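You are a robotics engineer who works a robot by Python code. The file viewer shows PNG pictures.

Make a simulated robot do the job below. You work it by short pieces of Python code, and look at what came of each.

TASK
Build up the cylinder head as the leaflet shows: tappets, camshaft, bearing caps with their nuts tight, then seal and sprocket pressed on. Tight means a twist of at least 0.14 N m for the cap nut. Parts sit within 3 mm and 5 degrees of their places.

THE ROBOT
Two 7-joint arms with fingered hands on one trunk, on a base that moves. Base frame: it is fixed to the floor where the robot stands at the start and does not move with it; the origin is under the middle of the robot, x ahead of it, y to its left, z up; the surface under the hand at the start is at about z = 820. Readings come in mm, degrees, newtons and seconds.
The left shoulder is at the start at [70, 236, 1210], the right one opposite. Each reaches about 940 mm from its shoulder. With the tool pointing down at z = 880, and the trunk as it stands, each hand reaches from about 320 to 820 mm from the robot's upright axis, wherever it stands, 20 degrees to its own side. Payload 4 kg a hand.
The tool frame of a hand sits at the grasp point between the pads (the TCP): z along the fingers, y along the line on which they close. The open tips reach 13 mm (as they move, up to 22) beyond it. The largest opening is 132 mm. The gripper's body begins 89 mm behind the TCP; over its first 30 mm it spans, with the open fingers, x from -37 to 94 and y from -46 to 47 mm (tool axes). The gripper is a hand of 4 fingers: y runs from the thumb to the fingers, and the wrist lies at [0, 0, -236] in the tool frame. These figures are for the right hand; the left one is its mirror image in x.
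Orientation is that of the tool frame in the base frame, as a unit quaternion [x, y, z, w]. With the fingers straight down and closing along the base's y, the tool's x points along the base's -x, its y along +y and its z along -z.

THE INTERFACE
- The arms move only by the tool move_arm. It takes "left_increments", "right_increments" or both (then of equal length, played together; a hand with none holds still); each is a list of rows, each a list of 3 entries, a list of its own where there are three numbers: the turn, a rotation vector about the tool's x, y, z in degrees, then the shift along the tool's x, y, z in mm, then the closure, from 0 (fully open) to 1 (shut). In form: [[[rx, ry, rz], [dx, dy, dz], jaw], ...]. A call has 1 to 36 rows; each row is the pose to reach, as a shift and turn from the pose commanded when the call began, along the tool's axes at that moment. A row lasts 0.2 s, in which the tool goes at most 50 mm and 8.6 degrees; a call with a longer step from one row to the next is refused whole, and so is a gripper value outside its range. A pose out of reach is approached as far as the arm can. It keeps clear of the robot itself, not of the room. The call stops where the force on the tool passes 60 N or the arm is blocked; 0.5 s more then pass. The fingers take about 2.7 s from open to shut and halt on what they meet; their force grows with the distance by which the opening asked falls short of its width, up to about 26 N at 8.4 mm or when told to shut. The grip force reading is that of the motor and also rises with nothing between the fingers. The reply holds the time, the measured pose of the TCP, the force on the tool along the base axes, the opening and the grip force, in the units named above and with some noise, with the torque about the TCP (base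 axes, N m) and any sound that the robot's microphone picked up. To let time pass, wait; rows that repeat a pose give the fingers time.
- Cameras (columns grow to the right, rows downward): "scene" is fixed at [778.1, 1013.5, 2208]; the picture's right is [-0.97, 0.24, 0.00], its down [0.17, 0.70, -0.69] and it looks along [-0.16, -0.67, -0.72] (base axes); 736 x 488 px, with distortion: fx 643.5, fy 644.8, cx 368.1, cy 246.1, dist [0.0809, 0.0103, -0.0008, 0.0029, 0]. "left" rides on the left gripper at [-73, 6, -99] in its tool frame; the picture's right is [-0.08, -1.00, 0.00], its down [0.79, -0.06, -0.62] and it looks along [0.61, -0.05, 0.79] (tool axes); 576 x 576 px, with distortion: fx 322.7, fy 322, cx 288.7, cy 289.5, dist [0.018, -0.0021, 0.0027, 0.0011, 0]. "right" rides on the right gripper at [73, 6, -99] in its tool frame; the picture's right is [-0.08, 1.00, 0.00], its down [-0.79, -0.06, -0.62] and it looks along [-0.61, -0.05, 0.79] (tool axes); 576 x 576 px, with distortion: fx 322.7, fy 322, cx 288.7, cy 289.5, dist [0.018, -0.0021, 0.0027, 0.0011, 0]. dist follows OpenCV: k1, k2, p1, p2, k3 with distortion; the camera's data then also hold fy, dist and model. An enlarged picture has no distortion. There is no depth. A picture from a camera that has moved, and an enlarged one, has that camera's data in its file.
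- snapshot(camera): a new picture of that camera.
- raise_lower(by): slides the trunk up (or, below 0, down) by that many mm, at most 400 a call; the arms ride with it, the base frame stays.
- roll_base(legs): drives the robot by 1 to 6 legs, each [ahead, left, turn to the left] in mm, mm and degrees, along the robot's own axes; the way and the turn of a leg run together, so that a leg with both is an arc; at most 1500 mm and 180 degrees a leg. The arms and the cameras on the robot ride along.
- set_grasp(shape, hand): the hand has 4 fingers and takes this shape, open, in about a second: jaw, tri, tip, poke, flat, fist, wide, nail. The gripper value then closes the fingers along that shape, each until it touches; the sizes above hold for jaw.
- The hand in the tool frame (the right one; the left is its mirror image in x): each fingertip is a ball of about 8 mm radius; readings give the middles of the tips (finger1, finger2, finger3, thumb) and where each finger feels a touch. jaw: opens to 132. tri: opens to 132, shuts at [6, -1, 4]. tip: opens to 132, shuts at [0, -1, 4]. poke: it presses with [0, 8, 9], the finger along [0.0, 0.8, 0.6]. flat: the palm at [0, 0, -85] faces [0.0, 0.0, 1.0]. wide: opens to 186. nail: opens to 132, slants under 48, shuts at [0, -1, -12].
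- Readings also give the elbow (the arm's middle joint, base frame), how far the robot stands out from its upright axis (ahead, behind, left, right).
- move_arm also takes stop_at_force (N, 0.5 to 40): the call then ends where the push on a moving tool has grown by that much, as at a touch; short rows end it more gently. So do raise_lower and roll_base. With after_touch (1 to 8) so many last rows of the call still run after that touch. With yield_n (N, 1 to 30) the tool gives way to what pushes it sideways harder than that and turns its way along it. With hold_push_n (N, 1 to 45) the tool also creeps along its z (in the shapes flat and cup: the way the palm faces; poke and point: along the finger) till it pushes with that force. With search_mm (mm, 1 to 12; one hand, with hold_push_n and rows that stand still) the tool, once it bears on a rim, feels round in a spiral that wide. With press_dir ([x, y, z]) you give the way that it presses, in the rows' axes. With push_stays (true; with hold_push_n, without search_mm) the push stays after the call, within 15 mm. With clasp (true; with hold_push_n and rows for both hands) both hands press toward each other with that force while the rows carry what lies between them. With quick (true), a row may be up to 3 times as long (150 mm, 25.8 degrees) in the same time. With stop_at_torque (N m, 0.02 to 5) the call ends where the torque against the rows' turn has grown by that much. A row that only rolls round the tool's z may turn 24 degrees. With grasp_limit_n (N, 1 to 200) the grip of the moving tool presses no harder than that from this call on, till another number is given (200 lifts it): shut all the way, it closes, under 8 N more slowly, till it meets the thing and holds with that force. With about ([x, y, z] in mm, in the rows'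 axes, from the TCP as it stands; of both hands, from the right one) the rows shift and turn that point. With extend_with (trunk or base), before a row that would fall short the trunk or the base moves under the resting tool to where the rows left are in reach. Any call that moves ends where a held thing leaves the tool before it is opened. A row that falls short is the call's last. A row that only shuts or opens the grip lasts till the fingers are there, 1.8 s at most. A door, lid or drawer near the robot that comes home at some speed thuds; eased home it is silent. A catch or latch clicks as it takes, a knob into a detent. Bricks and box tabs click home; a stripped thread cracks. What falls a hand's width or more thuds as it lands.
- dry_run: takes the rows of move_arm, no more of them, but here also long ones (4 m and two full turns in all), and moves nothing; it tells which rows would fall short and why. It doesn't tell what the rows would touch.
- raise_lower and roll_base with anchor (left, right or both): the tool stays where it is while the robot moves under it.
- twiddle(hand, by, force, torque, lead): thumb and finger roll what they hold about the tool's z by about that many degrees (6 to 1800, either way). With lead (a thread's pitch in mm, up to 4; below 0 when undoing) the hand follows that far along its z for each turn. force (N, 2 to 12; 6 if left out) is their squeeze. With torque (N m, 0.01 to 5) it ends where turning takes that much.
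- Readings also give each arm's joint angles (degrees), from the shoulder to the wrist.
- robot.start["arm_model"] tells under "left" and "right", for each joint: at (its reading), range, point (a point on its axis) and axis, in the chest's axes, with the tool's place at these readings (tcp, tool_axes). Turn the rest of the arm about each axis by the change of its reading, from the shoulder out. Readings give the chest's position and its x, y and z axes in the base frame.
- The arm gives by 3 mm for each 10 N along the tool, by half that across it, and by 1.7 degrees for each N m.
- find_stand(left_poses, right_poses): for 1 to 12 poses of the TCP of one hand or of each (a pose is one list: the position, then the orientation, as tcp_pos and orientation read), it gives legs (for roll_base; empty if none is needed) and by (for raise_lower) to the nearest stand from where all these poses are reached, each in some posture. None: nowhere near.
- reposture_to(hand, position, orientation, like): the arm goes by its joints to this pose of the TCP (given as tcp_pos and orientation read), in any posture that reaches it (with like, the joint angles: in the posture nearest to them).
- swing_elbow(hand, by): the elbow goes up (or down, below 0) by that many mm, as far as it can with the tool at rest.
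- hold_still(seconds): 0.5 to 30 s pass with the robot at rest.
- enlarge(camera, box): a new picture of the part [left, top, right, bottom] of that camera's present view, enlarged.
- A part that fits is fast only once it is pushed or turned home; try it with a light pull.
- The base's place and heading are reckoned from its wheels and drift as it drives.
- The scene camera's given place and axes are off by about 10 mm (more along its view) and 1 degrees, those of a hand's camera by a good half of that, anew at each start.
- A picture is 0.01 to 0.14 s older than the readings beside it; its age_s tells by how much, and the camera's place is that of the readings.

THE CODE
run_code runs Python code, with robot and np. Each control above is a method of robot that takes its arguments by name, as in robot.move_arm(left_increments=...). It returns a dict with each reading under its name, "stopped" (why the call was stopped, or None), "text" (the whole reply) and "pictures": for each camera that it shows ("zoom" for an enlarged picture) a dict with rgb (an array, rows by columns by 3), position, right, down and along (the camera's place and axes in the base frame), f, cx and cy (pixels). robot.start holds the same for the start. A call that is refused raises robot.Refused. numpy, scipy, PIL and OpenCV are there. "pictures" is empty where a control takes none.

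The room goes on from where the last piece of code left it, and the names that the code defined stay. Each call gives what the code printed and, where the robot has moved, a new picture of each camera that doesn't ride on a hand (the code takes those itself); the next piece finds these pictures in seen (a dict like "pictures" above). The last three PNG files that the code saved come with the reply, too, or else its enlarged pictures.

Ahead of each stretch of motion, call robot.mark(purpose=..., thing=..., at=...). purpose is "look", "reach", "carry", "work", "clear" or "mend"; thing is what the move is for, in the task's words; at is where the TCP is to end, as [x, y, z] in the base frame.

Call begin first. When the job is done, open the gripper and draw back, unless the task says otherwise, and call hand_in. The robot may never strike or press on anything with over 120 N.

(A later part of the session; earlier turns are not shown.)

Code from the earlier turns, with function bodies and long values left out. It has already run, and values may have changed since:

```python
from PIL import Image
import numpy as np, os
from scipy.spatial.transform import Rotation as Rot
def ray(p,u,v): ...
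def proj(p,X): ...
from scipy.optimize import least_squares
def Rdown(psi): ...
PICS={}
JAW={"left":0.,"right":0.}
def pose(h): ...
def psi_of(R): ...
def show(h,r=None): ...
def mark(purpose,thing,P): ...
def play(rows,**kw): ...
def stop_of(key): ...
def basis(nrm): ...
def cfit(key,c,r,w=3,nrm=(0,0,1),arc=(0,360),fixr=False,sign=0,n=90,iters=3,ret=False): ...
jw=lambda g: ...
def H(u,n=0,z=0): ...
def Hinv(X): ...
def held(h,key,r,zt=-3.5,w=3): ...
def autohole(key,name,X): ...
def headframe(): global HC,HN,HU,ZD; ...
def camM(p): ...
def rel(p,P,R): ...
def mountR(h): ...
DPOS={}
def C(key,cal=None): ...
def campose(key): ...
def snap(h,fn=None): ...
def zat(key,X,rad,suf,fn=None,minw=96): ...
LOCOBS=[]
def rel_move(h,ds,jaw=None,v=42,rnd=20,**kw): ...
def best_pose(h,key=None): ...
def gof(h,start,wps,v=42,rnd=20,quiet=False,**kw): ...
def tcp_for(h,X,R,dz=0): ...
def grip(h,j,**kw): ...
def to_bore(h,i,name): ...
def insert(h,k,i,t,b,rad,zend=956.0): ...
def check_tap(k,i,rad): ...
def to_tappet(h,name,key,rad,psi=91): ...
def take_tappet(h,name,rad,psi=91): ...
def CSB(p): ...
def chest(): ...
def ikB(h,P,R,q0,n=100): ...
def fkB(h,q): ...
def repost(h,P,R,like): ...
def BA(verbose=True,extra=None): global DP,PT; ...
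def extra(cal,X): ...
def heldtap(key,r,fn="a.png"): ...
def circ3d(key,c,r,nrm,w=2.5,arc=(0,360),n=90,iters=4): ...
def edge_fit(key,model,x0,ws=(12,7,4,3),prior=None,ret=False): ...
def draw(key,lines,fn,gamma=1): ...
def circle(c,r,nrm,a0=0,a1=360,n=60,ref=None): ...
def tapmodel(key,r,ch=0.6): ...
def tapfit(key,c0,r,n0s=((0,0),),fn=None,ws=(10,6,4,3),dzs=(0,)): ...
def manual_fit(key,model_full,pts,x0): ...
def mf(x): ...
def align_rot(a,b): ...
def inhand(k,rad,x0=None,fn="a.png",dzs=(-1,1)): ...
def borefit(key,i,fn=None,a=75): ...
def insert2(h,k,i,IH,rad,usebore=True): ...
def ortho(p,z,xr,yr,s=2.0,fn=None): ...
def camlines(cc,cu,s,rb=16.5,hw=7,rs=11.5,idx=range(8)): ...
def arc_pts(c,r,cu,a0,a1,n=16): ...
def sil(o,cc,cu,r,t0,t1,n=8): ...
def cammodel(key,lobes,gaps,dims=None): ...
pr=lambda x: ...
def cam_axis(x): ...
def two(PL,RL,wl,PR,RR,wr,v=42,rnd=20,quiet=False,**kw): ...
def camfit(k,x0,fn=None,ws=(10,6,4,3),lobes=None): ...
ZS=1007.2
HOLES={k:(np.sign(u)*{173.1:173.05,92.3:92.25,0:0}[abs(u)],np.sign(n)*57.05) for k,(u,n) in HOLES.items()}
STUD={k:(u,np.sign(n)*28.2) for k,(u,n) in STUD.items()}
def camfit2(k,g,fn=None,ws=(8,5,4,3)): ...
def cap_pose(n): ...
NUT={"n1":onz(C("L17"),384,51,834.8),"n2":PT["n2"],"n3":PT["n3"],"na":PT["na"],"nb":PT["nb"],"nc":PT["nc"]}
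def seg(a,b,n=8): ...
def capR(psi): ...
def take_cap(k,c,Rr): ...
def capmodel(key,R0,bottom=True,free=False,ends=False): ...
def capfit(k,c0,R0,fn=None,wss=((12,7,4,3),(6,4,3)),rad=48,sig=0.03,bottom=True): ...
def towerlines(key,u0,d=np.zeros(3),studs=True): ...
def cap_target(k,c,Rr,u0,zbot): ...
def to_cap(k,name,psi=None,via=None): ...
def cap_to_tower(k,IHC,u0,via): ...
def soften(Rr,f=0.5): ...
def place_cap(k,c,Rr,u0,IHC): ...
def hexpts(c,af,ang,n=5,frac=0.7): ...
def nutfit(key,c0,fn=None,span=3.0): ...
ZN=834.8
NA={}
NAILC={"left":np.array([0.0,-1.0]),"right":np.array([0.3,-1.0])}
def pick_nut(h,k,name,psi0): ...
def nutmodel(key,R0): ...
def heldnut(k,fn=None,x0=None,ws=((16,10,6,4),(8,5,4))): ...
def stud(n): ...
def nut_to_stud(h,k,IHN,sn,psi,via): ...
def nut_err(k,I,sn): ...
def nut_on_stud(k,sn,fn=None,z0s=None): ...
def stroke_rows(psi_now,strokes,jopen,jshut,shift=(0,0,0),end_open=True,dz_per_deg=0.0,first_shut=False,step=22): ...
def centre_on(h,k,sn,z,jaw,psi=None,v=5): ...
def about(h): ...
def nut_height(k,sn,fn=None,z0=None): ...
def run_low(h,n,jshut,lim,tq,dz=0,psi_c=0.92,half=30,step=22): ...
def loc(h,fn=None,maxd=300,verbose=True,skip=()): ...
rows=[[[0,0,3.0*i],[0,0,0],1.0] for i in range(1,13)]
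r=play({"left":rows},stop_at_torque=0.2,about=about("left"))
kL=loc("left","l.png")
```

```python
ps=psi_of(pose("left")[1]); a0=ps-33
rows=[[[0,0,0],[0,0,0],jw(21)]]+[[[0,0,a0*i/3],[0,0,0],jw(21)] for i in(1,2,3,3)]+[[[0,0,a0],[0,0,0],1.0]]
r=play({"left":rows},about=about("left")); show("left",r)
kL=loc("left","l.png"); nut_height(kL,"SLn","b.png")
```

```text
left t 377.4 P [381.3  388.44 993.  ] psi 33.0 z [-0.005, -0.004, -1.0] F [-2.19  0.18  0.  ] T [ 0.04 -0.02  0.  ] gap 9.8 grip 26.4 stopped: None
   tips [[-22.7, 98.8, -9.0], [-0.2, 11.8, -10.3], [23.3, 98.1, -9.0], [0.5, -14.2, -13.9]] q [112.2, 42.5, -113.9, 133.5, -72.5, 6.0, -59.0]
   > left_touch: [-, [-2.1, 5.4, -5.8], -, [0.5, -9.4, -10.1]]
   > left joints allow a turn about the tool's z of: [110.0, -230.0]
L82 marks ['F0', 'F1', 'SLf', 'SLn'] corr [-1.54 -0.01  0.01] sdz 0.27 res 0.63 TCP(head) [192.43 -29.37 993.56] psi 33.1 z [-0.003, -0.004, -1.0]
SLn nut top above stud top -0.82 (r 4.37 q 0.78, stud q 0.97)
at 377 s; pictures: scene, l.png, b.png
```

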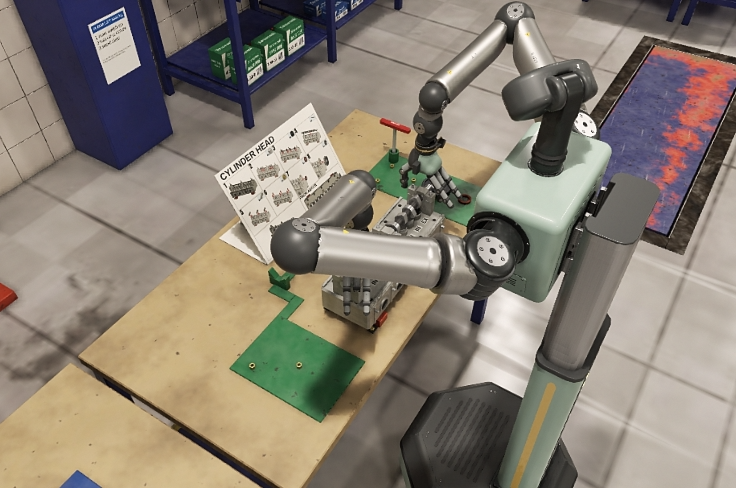

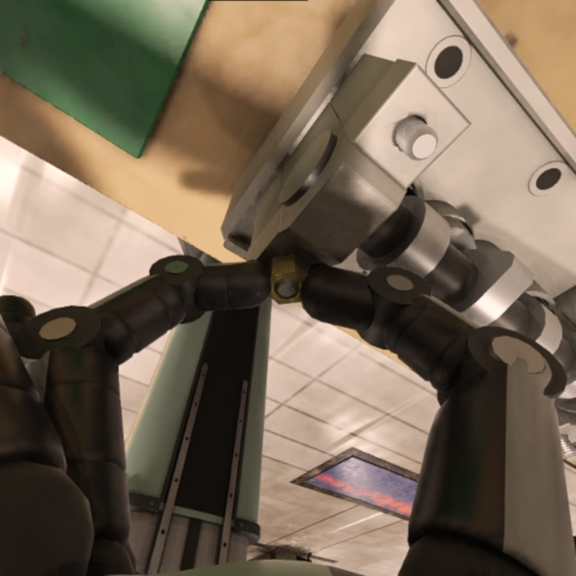

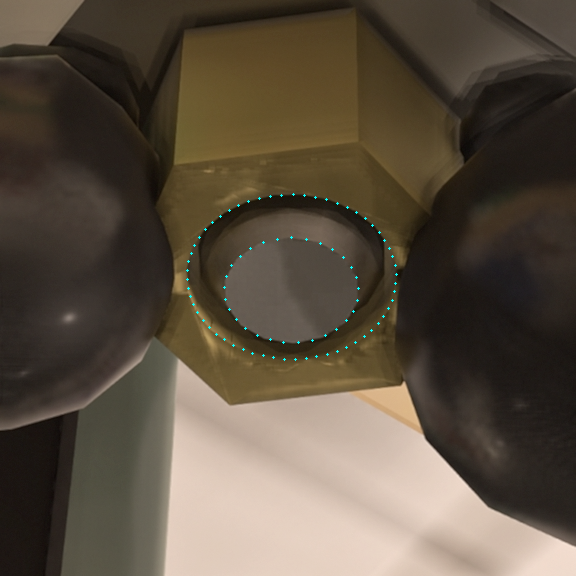

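```python
def nut_angle(k,sn,dz,fn=None):
    """flat direction from the two near vertical edges and top edges"""
    S=stud(sn); kk=k+"q"; c,_,_=cfit(kk,S,2.78,w=0.9); c=c+[0,0,dz]; o=C(kk)["position"]; av=np.degrees(np.arctan2(*(o-c)[1::-1]))
    def mk(a0):
        def m(x):
            L=[]
            for i in range(6):
                a=a0+60*i; rel=(a-av+180)%360-180; ar=np.radians(x[0]+60*i); nr=np.array([np.cos(ar),np.sin(ar),0]); t=np.array([-nr[1],nr[0],0])
                if abs(rel)<40: L.append(seg(c+6.5*nr-3*t-[0,0,9.8],c+6.5*nr+3*t-[0,0,9.8],10))
                if abs(rel)>140: L.append(seg(c+6.5*nr-3*t-[0,0,.2],c+6.5*nr+3*t-[0,0,.2],10))
            return L
        return m
    out=[(edge_fit(kk,mk(a),[a],ws=(10,7,5)),a) for a in range(0,60,6)]
    (x,q),a=max(out,key=lambda t:t[0][1])
    if fn: draw(kk,mk(a)(x),fn,.8)
    print("   flat %.1f q %.2f"%(x[0]%60,q)); return x[0]%60
for k_,dz in(("L73",-.66),("L80",-.66),("L81",-.81),("L82",-.82)): nut_angle(k_,"SLn",dz)
rows=[[[0,0,4.0*i],[0,0,0],1.0] for i in range(1,16)]
r=play({"left":rows},stop_at_torque=0.2,about=about("left")); show("left",r)
kL=loc("left","l.png"); dz=nut_height(kL,"SLn"); nut_angle(kL,"SLn",dz,"a.png")
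```

```text
flat 41.0 q 0.45
   flat 38.1 q 0.42
   flat 24.6 q 0.35
   flat 1.6 q 0.40
left t 380.9 P [382.98 389.17 993.5 ] psi -27.1 z [-0.006, -0.003, -1.0] F [-0.59  1.69 -0.3 ] T [0.06 0.   0.05] gap 7.9 grip 21.9 stopped: None
   tips [[-22.8, 77.8, 3.5], [-0.3, 11.5, -10.8], [22.5, 77.3, 4.0], [-0.9, -14.3, -13.6]] q [114.2, 41.6, -116.3, 133.3, -70.6, 6.6, -119.0]
   > left_touch: [-, [-1.7, 6.2, -6.5], -, [0.6, -6.8, -11.7]]
   > left joints allow a turn about the tool's z of: [50.0, -290.0]
L83 marks ['N0', 'N1', 'SLf', 'SLn'] corr [-1.18  2.01  0.09] sdz 0.30 res 1.09 TCP(head) [192.96 -27.74 993.45] psi -27.0 z [-0.003, -0.005, -1.0]
SLn nut top above stud top -1.06 (r 4.36 q 0.83, stud q 1.00)
   flat 56.4 q 0.40
at 381 s; pictures: scene, l.png, a.png
```

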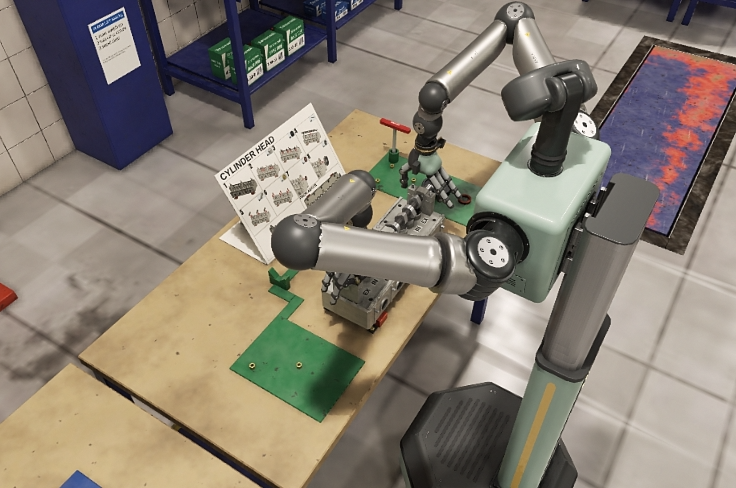

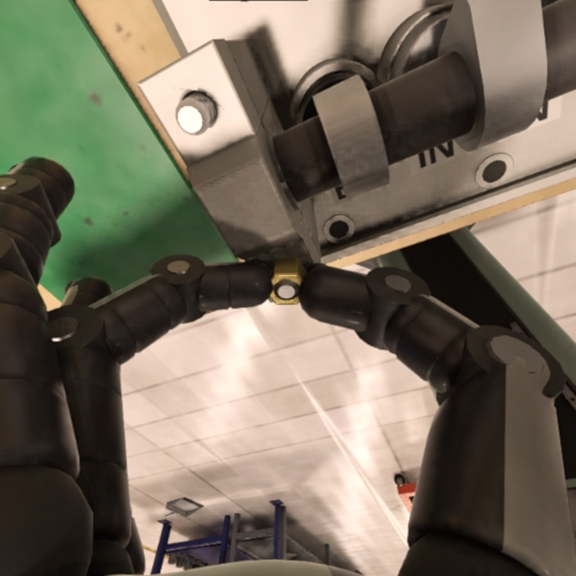

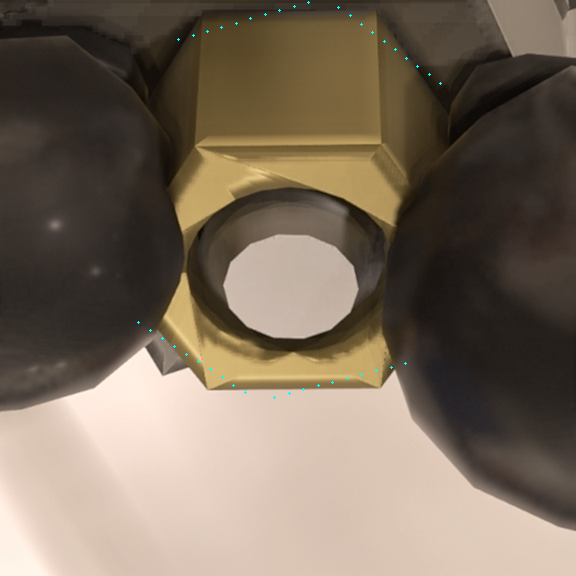

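```python
def regrip(h,psi_to,dz=0.,jshut=1.0,lim=200):
    ps=psi_of(pose(h)[1]); a0=ps-psi_to; n=max(1,int(np.ceil(abs(a0)/22)))
    rows=([[[0,0,0],[0,0,0],jw(21)]] if JAW[h]>jw(21)+.01 else [])+[[[0,0,a0*min(i,n)/n],[0,0,dz*min(i,n)/n],jw(21)] for i in range(1,n+2)]+[[[0,0,a0],[0,0,dz],jshut]]
    r=play({h:rows},about=about(h),grasp_limit_n=lim); return r
def turn_tight(h,deg=60,step=5,tq=0.2):
    rows=[[[0,0,float(step*i)],[0,0,0],1.0] for i in range(1,int(deg/step)+1)]
    r=play({h:rows},stop_at_torque=tq,about=about(h)); show(h,r); return r
r=regrip("left",33,dz=0.7); show("left",r)
r=turn_tight("left")
kL=loc("left","l.png"); dz=nut_height(kL,"SLn","a.png")
```

```text
left t 384.0 P [380.52 388.36 994.1 ] psi 33.0 z [-0.002, -0.007, -1.0] F [-3.13 -3.79  3.5 ] T [-0.01  0.01 -0.09] gap 12.3 grip 0.0 stopped: None
   tips [[-23.3, 102.3, -12.0], [0.5, 13.6, -9.9], [22.8, 102.3, -11.6], [-0.1, -15.5, -12.2]] q [111.8, 42.2, -114.1, 133.3, -72.2, 5.6, -59.1]
   > left_touch: [-, [-0.1, 10.3, -6.6], -, [-5.1, -13.0, -3.2]]
   > left joints allow a turn about the tool's z of: [110.0, -230.0]
left t 387.9 P [382.71 388.18 991.7 ] psi -22.5 z [0.002, 0.0, -1.0] F [-0.54 -1.99 -0.2 ] T [ 0.13 -0.05  0.12] gap 8.2 grip 25.9 stopped: stopped in row 12 (left hand): the torque grew by the amount asked; the commanded pose is now the measured one
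   tips [[-23.2, 77.4, 3.2], [0.1, 13.0, -11.5], [23.0, 78.0, 3.8], [0.6, -12.5, -11.3]] q [113.9, 41.4, -116.3, 133.7, -70.7, 5.8, -113.9]
   > left_touch: [-, [-2.0, 6.8, -5.9], -, [0.9, -6.9, -9.2]]
   > left joints allow a turn about the tool's z of: [60.0, -280.0]
   > stopped in row 12 (left hand): the torque grew by the amount asked; the commanded pose is now the measured one
L84 marks ['N0', 'N1', 'SLf', 'SLn'] corr [0.84 1.25 0.74] sdz 0.28 res 0.99 TCP(head) [192.03 -28.34 992.81] psi -22.4 z [0.002, 0.0, -1.0]
SLn nut top above stud top -1.19 (r 4.36 q 0.85, stud q 1.00)
at 388 s; pictures: scene, l.png, a.png
```

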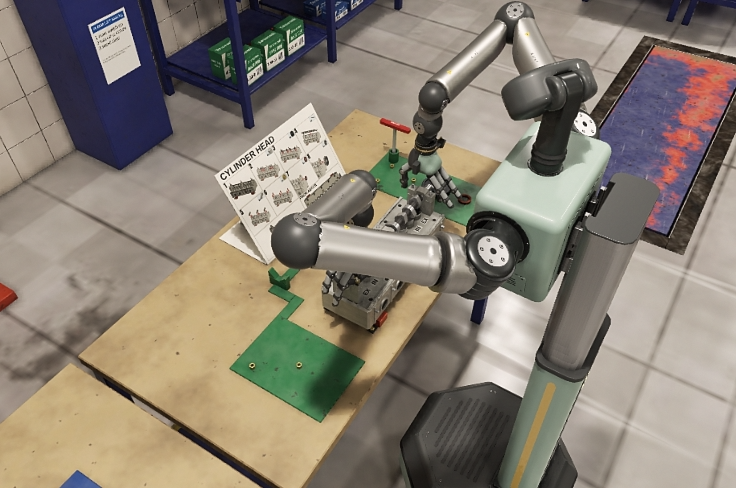

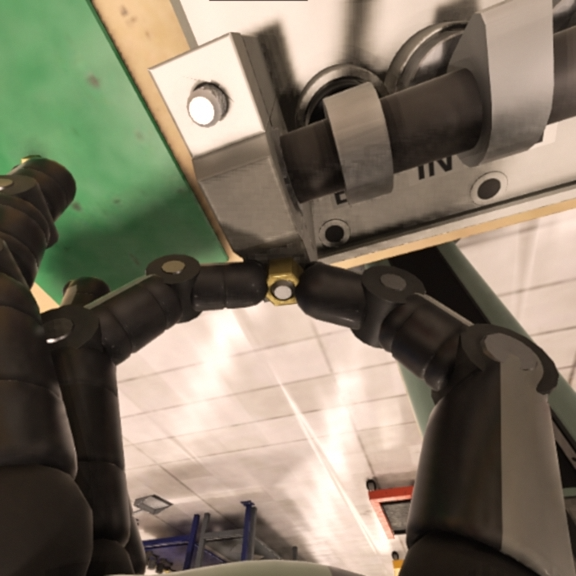

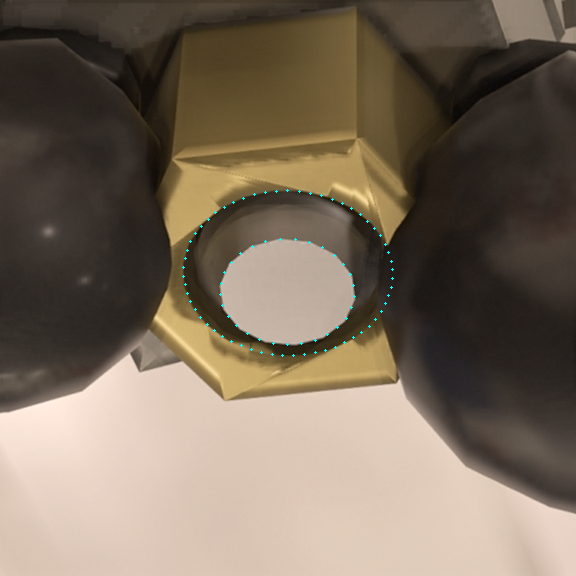

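```python
grip("left",jw(21)); kL=loc("left")
centre_on("left",kL,"SLn",993.0,jw(21),psi=14,v=42); kL=loc("left")
def settle(h,n=2):
    r=play({h:[[[0,0,0],[0,0,0],JAW[h]]]*n}); return r
r=grip("left",1.0,grasp_limit_n=200); show("left",r)
kL=loc("left"); dz=nut_height(kL,"SLn","b.png")
```

```text
L85 marks ['N0', 'N1', 'SLf', 'SLn'] corr [0.79 1.32 0.75] sdz 0.28 res 1.01 TCP(head) [192.37 -28.59 993.23] psi -22.7 z [0.001, -0.002, -1.0]
L86 marks ['N2', 'F0', 'F1', 'SLn'] corr [-0.87  0.91 -0.28] sdz 0.25 res 1.81 TCP(head) [192.42 -28.69 992.22] psi 13.9 z [-0.002, 0.0, -1.0]
left t 392.4 P [383.41 389.18 993.2 ] psi 13.4 z [-0.003, 0.001, -1.0] F [ 0.22 -0.21  0.4 ] T [-0.05 -0.05 -0.25] gap 15.7 grip 26.0 stopped: None
   tips [[-23.3, 88.7, -0.9], [-0.1, 16.5, -9.9], [22.4, 94.3, -4.8], [0.0, -17.5, -11.5]] q [112.3, 41.9, -114.8, 133.3, -71.8, 5.4, -78.4]
   > left_touch: [-, [4.8, 13.3, -2.1], -, [-6.1, -12.5, -3.3]]
   > left joints allow a turn about the tool's z of: [90.0, -250.0]
L87 marks ['N2', 'F0', 'F1', 'SLf', 'SLn'] corr [-0.13  0.18  0.83] sdz 0.24 res 1.24 TCP(head) [192.43 -28.39 992.73] psi 13.5 z [0.0, -0.0, -1.0]
SLn nut top above stud top -1.18 (r 4.36 q 0.93, stud q 0.92)
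at 392 s; pictures: scene, b.png
```

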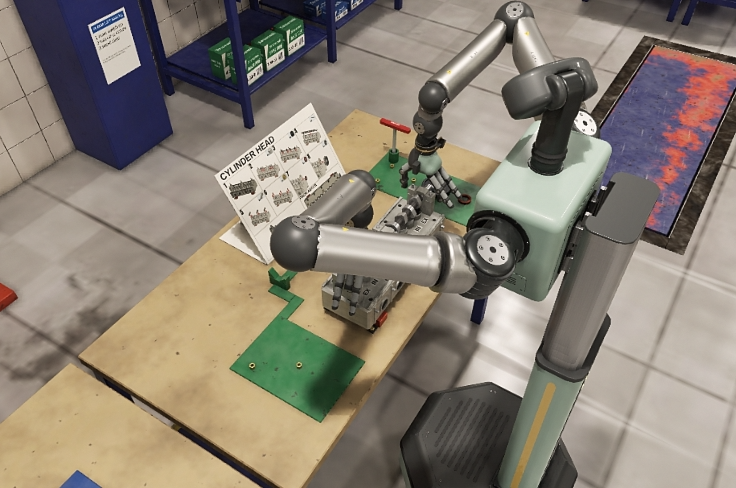

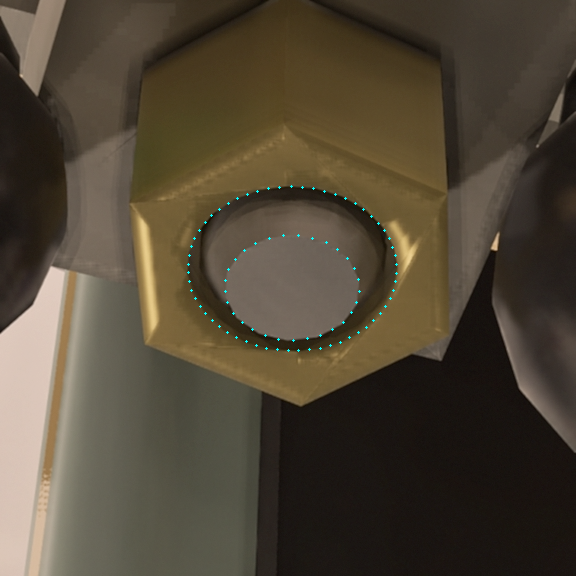

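```python
mark("clear","cap nut",stud("SLn")+[0,0,30])
grip("left",jw(24)); kL=loc("left"); NUTZ={"SLn":nut_on_stud(kL,"SLn")}
ZMT=823.1   # mat height as the TCP feels it
def nut_psi(ang,psi0):  # pinch across the visible corners, where the pinch is stable
    b=ang+30-90; return b+60*np.round((psi0-b)/60)
def to_nut(h,k,name,psi0,via):
    Rg=Rdown(nut_psi(NA[name],psi0)); T=np.array(NUT[name])-Rg@np.r_[NAILC[h],0]; T[2]=850
    P,R=best_pose(h,k); mark("reach","cap nut",(T[0],T[1],821))
    gof(h,(P,R),[(P+[0,0,35],R,None)]+[(p,Rg if r_ is None else r_,jw(25)) for p,r_ in via]+[(T+[0,0,45],Rg,jw(25)),(T,Rg,jw(25))],rnd=30,quiet=True)
    return snap(h)
def pick_nut(h,k,name,psi0):
    kk=zat(k,NUT[name],16,name,minw=64); c,ang=nutfit(kk,np.r_[NUT[name][:2],ZN],"b.png")
    Rg=Rdown(nut_psi(ang,psi0)); P,R=campose(k)
    T=c-Rg@np.r_[NAILC[h],0]; T[2]=ZMT+0.5
    gof(h,(P,R),[((T[0],T[1],max(P[2]-12,836)),Rg,None),(T,Rg,None)],v=14,rnd=5,quiet=True)
    r=play({h:[[[0,0,0],[0,0,0],JAW[h]]]*4},hold_push_n=3)
    r=play({h:[[[0,0,0],[0,0,0],1.0]]},grasp_limit_n=5,hold_push_n=3); show(h,r)
    r=play({h:[[[0,0,0],[0,0,-8*i],1.0] for i in(1,2,3)]}); show(h,r)
    k=snap(h); return k
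kL=to_nut("left",kL,"n2",45,[((395,450,1025),None)])
kL=pick_nut("left",kL,"n2",45); P,R=campose(kL); zat(kL,P+[0,0,8],22,"f","a.png");
```

```text
L88 marks ['N2', 'F0', 'F1', 'SLf', 'SLn'] corr [-0.32  0.45 -0.49] sdz 0.23 res 0.88 TCP(head) [192.56 -28.43 992.77] psi 13.9 z [-0.003, 0.002, -1.0]
SLn nut top z 1006.33 flat 50.3 side -0.04 cost 623
nut [430.9  579.65 834.8 ] flat normal 43.3 cost 408
left t 400.0 P [430.08 580.81 822.1 ] psi 43.3 z [0.003, -0.003, -1.0] F [0.84 0.3  2.1 ] T [-0.    0.01 -0.01] gap 16.4 grip 0.1 stopped: None
   tips [[-22.8, 101.8, -12.1], [-0.3, 15.1, -11.3], [23.4, 102.6, -11.0], [0.2, -17.3, -13.5]] q [91.9, 62.7, -123.0, 106.7, -59.2, -7.8, -95.8]
   > left_touch: [-, [1.0, 13.7, -4.1], -, [-0.1, -17.1, -3.5]]
   > left joints allow a turn about the tool's z of: [80.0, -270.0]
left t 401.2 P [431.06 580.82 845.8 ] psi 43.3 z [0.003, -0.003, -1.0] F [-0.14 -0.14 -0.9 ] T [-0.01  0.01 -0.02] gap 9.8 grip 5.2 stopped: None
   tips [[-22.5, 89.2, -2.4], [0.2, 11.5, -10.9], [22.4, 90.9, -3.1], [-0.1, -14.6, -12.8]] q [94.5, 64.2, -121.8, 108.9, -62.7, -6.8, -94.9]
   > left_touch: [-, [0.8, 5.8, -11.9], -, [0.0, -8.1, -13.5]]
   > left joints allow a turn about the tool's z of: [80.0, -270.0]
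at 401 s; pictures: scene, b.png, a.png
```

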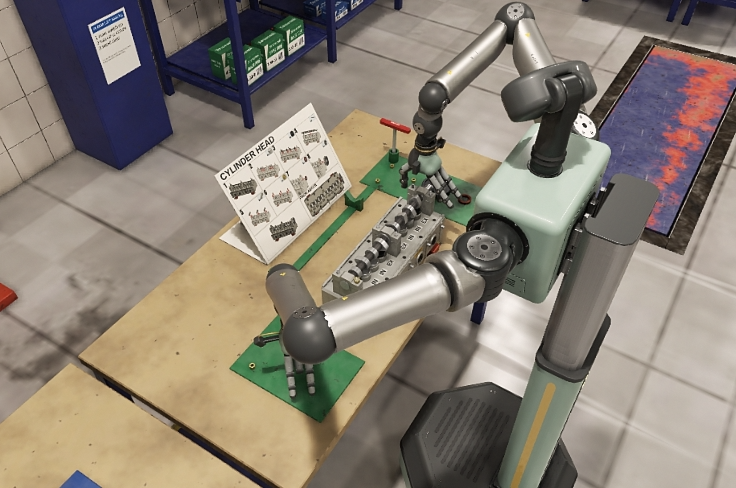

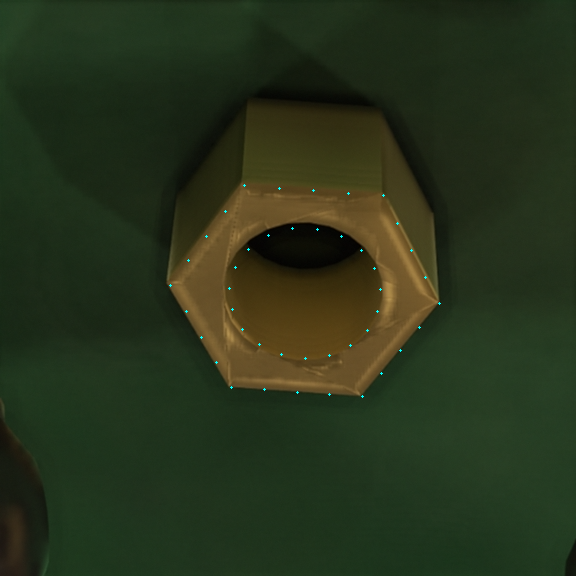

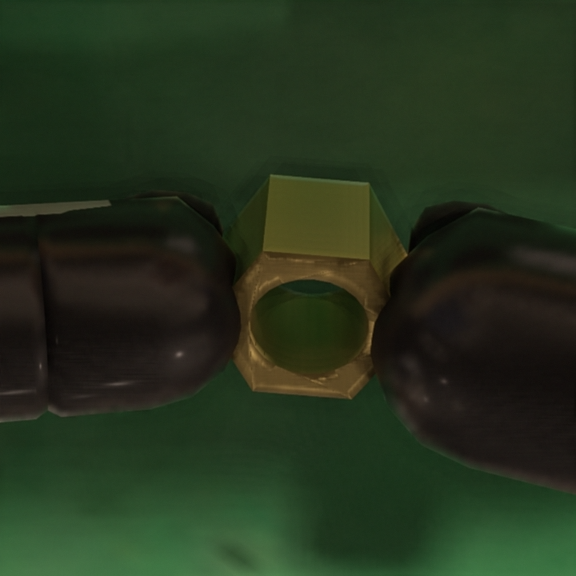

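```python
import inspect
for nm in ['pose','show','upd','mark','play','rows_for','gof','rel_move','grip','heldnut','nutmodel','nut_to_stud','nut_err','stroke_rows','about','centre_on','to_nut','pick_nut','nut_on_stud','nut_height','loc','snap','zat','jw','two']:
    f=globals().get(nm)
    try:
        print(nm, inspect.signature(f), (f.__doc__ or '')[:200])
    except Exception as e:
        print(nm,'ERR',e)
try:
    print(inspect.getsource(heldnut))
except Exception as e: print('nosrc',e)
show('left'); show('right')
print(NUT, NA, NAILC, NUTZ)
```

```text
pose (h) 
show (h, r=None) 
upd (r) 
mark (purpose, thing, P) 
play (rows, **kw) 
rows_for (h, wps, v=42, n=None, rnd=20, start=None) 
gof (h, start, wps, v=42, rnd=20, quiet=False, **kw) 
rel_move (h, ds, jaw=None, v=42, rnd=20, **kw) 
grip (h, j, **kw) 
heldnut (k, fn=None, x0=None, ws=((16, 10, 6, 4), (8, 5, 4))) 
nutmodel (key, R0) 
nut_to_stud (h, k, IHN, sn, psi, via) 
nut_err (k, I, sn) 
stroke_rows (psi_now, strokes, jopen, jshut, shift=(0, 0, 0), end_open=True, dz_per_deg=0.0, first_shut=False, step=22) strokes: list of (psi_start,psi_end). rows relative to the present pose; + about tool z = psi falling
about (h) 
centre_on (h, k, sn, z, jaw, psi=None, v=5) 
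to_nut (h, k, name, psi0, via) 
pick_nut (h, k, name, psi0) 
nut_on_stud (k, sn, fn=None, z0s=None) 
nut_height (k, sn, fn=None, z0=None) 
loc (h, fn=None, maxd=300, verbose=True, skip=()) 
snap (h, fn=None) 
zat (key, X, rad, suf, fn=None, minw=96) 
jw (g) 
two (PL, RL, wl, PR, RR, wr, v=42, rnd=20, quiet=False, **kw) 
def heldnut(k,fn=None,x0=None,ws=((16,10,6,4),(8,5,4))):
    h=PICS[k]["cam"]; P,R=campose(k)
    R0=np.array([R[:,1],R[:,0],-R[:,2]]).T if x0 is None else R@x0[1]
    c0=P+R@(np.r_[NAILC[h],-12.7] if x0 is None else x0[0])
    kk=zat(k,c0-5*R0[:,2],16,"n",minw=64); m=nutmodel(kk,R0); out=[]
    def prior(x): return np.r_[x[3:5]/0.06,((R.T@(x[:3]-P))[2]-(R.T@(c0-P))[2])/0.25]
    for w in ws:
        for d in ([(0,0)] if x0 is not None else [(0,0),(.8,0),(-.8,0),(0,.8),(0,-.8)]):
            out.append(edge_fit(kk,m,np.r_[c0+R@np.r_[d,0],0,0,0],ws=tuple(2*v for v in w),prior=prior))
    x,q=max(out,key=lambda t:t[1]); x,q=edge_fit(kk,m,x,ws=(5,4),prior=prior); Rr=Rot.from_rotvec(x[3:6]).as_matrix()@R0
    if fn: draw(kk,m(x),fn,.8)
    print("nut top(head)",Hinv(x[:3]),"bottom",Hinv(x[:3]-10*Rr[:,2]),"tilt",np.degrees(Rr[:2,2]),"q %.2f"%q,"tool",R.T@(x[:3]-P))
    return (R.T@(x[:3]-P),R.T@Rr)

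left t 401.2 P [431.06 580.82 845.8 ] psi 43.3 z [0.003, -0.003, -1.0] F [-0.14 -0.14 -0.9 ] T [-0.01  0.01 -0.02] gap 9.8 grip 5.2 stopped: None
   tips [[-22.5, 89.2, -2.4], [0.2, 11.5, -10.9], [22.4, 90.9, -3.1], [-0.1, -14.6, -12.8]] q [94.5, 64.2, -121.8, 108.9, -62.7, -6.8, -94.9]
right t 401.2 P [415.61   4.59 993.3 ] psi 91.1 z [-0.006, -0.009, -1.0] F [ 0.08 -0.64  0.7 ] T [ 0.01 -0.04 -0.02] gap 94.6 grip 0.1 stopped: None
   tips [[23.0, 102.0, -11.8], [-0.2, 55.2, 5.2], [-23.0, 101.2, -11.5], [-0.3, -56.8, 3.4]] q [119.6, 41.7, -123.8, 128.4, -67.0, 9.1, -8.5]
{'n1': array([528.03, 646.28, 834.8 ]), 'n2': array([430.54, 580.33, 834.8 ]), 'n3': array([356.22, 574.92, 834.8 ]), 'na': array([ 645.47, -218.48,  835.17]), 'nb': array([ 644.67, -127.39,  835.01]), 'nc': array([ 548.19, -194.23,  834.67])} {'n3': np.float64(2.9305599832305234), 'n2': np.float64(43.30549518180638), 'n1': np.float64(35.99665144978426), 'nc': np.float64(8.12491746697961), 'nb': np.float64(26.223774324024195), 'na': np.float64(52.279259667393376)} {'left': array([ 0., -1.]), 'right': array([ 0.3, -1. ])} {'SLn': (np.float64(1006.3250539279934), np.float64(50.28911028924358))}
at 401 s; pictures: none, as the robot has not moved
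```

```python
s=robot.snapshot(camera="scene"); Image.fromarray(np.asarray(s["pictures"]["scene"]["rgb"]).astype(np.uint8)).save("scene.png")
P,R=campose(kL); kk=zat(kL,P+R@np.r_[0,-1,-9],18,"v","held.png",minw=64); Image.fromarray(np.asarray(PICS[kL]["rgb"]).astype(np.uint8)).save("l.png")
```

```text
at 401 s; pictures: scene.png, held.png, l.png
```

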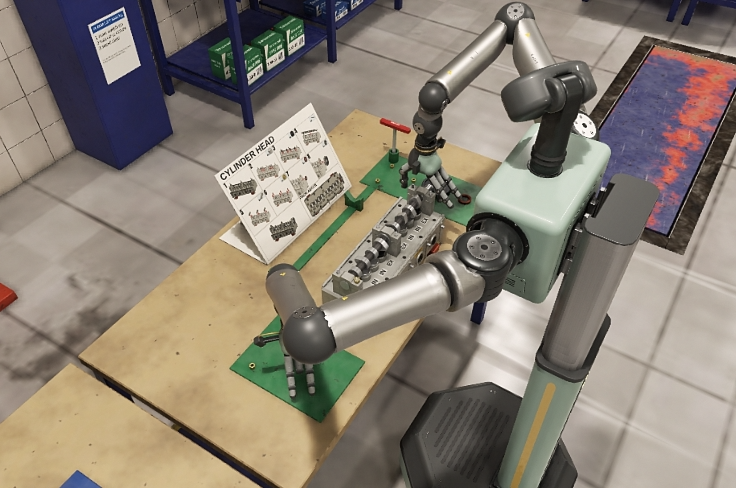

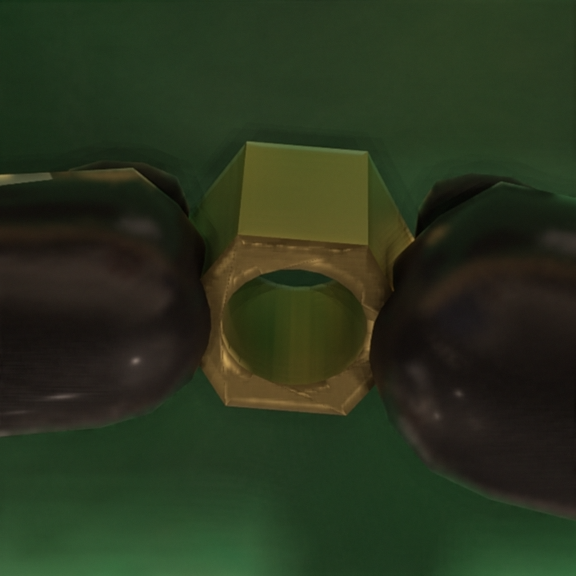

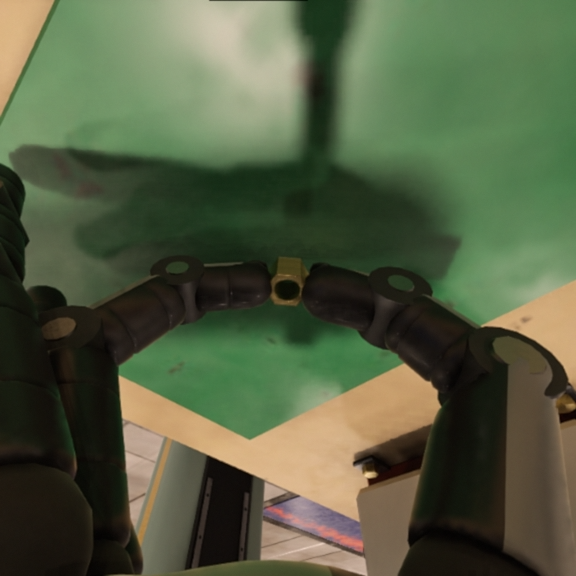

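```python
def nutmodel2(R0):
    # R0 cols: normal of the flat that faces the camera, side, up
    def m(x):
        Rr=Rot.from_rotvec(x[3:6]).as_matrix()@R0; L=[]
        cs=[np.array([7.5*np.cos(a),7.5*np.sin(a),0]) for a in np.radians(-30+60*np.arange(7))]
        dz=np.array([0,0,1.])
        sg=lambda a,b,f0,f1,n: seg(a+(b-a)*f0,a+(b-a)*f1,n)
        L.append(sg(cs[0]-9.85*dz,cs[1]-9.85*dz,.12,.88,10))        # near bottom edge
        L.append(sg(cs[0]*.985-.1*dz,cs[1]*.985-.1*dz,.12,.88,6))   # near top edge
        L.append(sg(cs[3]-.15*dz,cs[4]-.15*dz,.12,.88,10))          # far top edge
        for c in (cs[0],cs[1]): L.append(seg(c-1.2*dz,c-8.8*dz,8))
        L.append(sg(cs[1]-9.85*dz,cs[2]-9.85*dz,.1,.55,5)); L.append(sg(cs[0]-9.85*dz,cs[5]-9.85*dz,.1,.55,5))
        L.append(sg(cs[3]-.15*dz,cs[2]-.15*dz,.1,.45,4)); L.append(sg(cs[4]-.15*dz,cs[5]-.15*dz,.1,.45,4))
        L.append(circle(np.zeros(3),4.33,(0,0,1),n=30))
        return [x[:3]+l@Rr.T for l in L]
    return m
def heldnut(k,fn=None,x0=None,z0=-14.0):
    h=PICS[k]["cam"]; P,R=campose(k); s=-1 if h=="left" else 1
    R0=np.array([s*R[:,0],-s*R[:,1],-R[:,2]]).T if x0 is None else R@x0[1]
    c0=P+R@(np.r_[NAILC[h],z0] if x0 is None else x0[0])
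    kk=zat(k,c0-5*R0[:,2],16,"n",minw=64); m=nutmodel2(R0); out=[]
    def prior(x): return np.r_[x[3:5]/0.08,((R.T@(x[:3]-P))[2]-(R.T@(c0-P))[2])/0.8]
    for w in ((32,20,12,8),(16,10,8)):
        for d in ([(0,0)] if x0 is not None else [(0,0),(1,0),(-1,0),(0,.8),(0,-.8),(2,0),(-2,0)]):
            out.append(edge_fit(kk,m,np.r_[c0+R@np.r_[d,0],0,0,0],ws=w,prior=prior))
    x,q=max(out,key=lambda t:t[1]); x,q=edge_fit(kk,m,x,ws=(5,4),prior=prior); Rr=Rot.from_rotvec(x[3:6]).as_matrix()@R0
    if fn: draw(kk,m(x),fn,.8)
    print("nut top(head)",Hinv(x[:3]),"bottom",Hinv(x[:3]-10*Rr[:,2]),"tilt",np.degrees(Rr[:2,2]),"q %.2f"%q,"tool",R.T@(x[:3]-P),"det",round(np.linalg.det(Rr),2))
    return (R.T@(x[:3]-P),R.T@Rr)
IHN=heldnut(kL,"a.png"); print(IHN[1])
```

```text
nut top(head) [383.71  25.1  859.77] bottom [383.54  25.23 849.77] tilt [-0.75  0.98] q 0.90 tool [ -1.76  -1.25 -14.89] det 1.0
[[-1.    0.   -0.  ]
 [ 0.    1.    0.02]
 [ 0.    0.02 -1.  ]]
at 401 s; pictures: a.png
```

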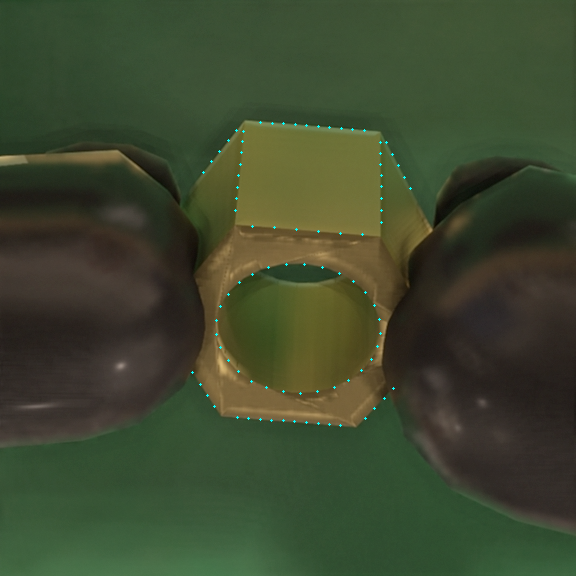

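```python
kL,I=nut_to_stud("left",kL,IHN,"SLf",61,[((432,572,950),Rdown(50),1),((437,480,1040),Rdown(58),1)])
d,gap=nut_err(kL,I,"SLf")
```

```text
left t 403.8 P [ 436.68  387.63 1008.5 ] psi 61.1 z [-0.005, 0.004, -1.0] F [ 0.64 -0.2   0.2 ] T [ 0.01  0.   -0.01] gap 9.7 grip 5.7 stopped: None
   tips [[-22.7, 82.3, 2.1], [0.2, 11.5, -10.9], [22.4, 83.2, 0.3], [-0.1, -14.6, -12.8]] q [117.2, 37.8, -119.1, 122.9, -69.1, 11.7, -37.7]
   > left_touch: [-, [-0.3, 5.2, -11.4], -, [-0.3, -7.6, -12.4]]
   > left joints allow a turn about the tool's z of: [140.0, -210.0]
L91 marks ['N1', 'F0'] corr [0.35 0.5  0.07] sdz 0.47 res 0.44 TCP(head) [ 189.72   25.83 1007.24] psi 61.2 z [-0.005, 0.004, -1.0]
nut top(head) [ 190.47   27.91 1022.05] bottom [ 190.37   28.07 1012.05] tilt [-0.89  0.52] q 0.82 tool [ -1.7   -1.35 -14.82] det 1.0
err [0.14 1.51 0.  ] gap 4.9
at 404 s; pictures: scene, l.png, a.png
```

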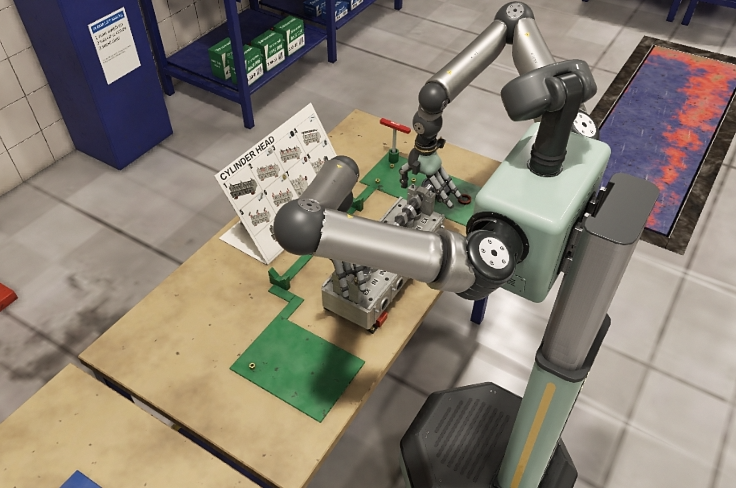

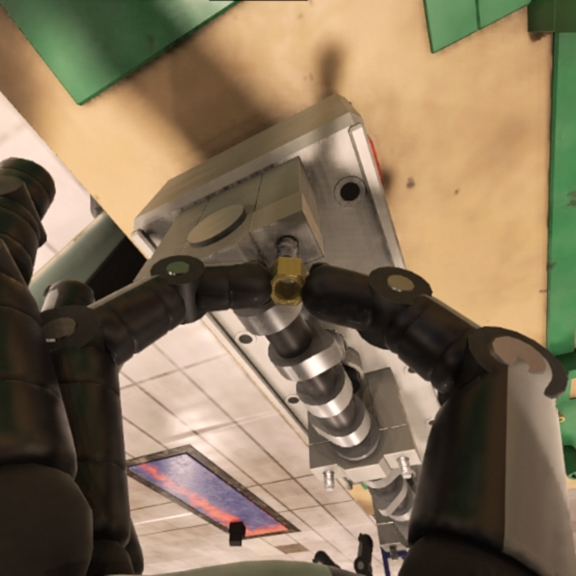

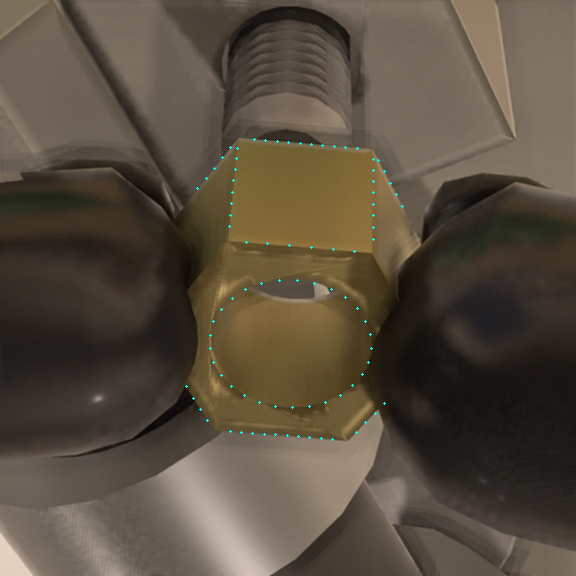

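```python
P,R=campose(kL)
r=gof("left",(P,R),[(P+d+[0,0,-2.5],R,1)],v=4,quiet=True)
kL=loc("left"); I=heldnut(kL,"a.png",x0=I); d,gap=nut_err(kL,I,"SLf")
S=stud("SLf"); draw(kL+"n",[circle(S,2.78,(0,0,1),n=30),circle(S-[0,0,3],3.9,(0,0,1),n=30),circle(S-[0,0,11],3.9,(0,0,1),n=30)],"b.png",.8)
```

```text
L92 marks ['N1', 'F0'] corr [-0.73 -0.4   0.43] sdz 0.48 res 0.52 TCP(head) [ 191.47   25.95 1005.22] psi 61.1 z [-0.003, 0.003, -1.0]
nut top(head) [ 192.26   28.02 1020.07] bottom [ 192.16   28.2  1010.08] tilt [-1.06  0.59] q 0.91 tool [ -1.74  -1.34 -14.86] det 1.0
err [ 0.04 -0.28  0.  ] gap 2.9
at 405 s; pictures: scene, a.png, b.png
```

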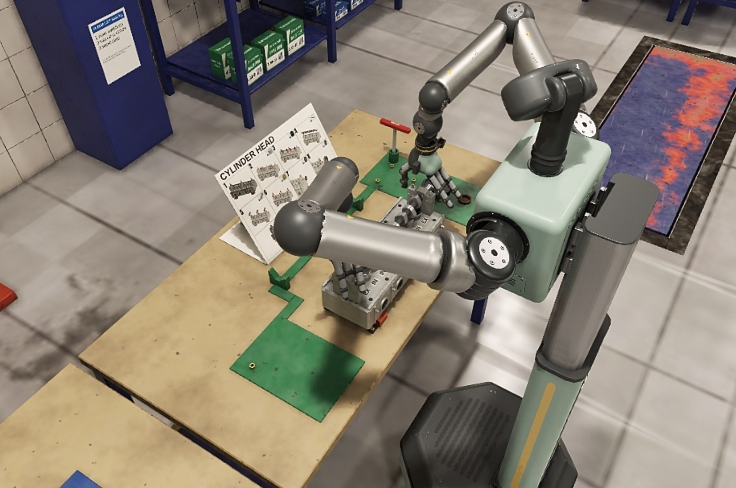

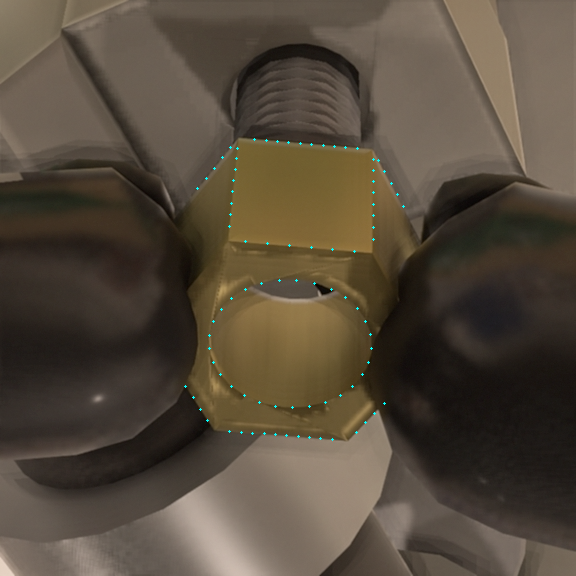

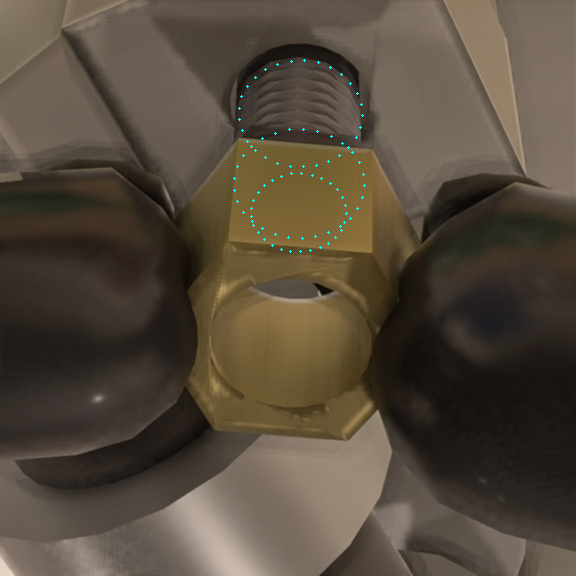

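```python
P,R=campose(kL)
r=gof("left",(P,R),[(P+d*0.5+[0,0,-(gap+5.5)],R,1)],v=2.2,stop_at_force=1.5)
kL=loc("left"); I=heldnut(kL,"a.png",x0=I); d,gap=nut_err(kL,I,"SLf")
```

```text
left t 406.4 P [436.37 389.18 997.4 ] psi 61.1 z [-0.005, 0.004, -1.0] F [ 0.37 -0.77 -1.3 ] T [ 0.01 -0.01 -0.01] gap 9.3 grip 5.0 stopped: stopped in row 6 (left hand): the force on the tool changed by as much as was asked; the commanded pose now lies on the row's line, as far along as the tool got
   tips [[-22.7, 82.3, 2.1], [0.2, 11.5, -10.9], [22.4, 83.2, 0.3], [-0.1, -14.6, -12.8]] q [116.1, 38.0, -119.6, 122.7, -68.7, 10.4, -38.2]
   > left_touch: [-, [-0.2, 5.2, -10.0], -, [0.4, -8.3, -12.7]]
   > left joints allow a turn about the tool's z of: [140.0, -210.0]
   > stopped in row 6 (left hand): the force on the tool changed by as much as was asked; the commanded pose now lies on the row's line, as far along as the tool got
L93 marks ['F0', 'SLf'] corr [-0.85 -0.26  0.26] sdz 0.55 res 0.82 TCP(head) [191.58  26.08 998.4 ] psi 61.2 z [-0.002, 0.005, -1.0]
nut top(head) [ 192.37   28.29 1013.11] bottom [ 192.39   28.33 1003.11] tilt [-0.18 -0.11] q 0.96 tool [ -1.83  -1.47 -14.71] det 1.0
err [-0.11 -0.49  0.  ] gap -4.1
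at 406 s; pictures: scene, a.png
```

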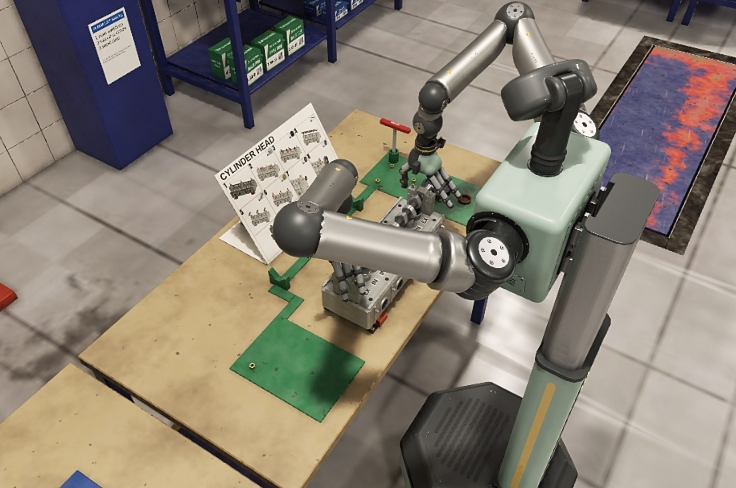

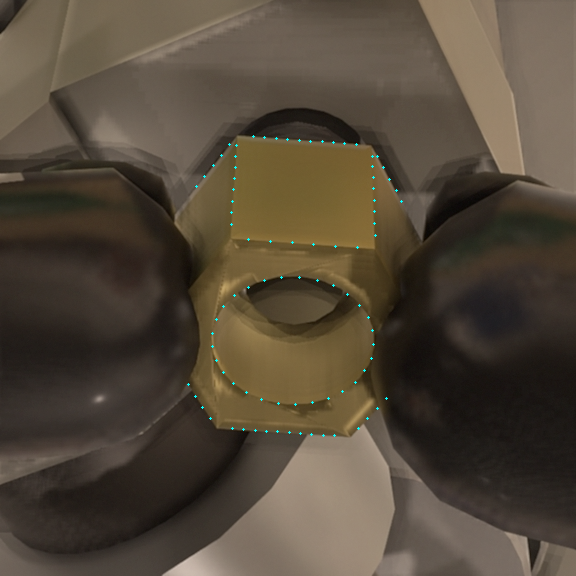

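```python
P,R=campose(kL); mark("work","cap nut",P)
rows=stroke_rows(psi_of(R),[(psi_of(R),-59)],jw(21),1.0,first_shut=True,dz_per_deg=1.25/360)
r=play({"left":rows},about=[float(I[0][0]),float(I[0][1]),0.]); show("left",r)
kL=loc("left","l.png"); NUTZ["SLf"]=nut_on_stud(kL,"SLf","a.png")
```

```text
left t 409.5 P [439.49 393.83 998.6 ] psi -58.9 z [0.005, 0.006, -1.0] F [0.14 0.   0.7 ] T [-0.02 -0.01 -0.01] gap 20.9 grip 0.1 stopped: None
   tips [[-21.9, 101.4, -10.3], [-0.1, 18.1, -10.3], [23.1, 101.4, -10.3], [0.2, -20.8, -11.4]] q [122.2, 35.0, -128.1, 123.1, -61.3, 11.8, -157.0]
   > left joints allow a turn about the tool's z of: [20.0, -330.0]
L94 marks ['F0'] corr [0.13 1.83 0.2 ] sdz 0.81 res 0.36 TCP(head) [195.24  28.98 998.77] psi -58.8 z [0.004, 0.007, -1.0]
SLf nut top z 1012.41 flat 3.0 side -0.17 cost 818
at 409 s; pictures: scene, l.png, a.png
```

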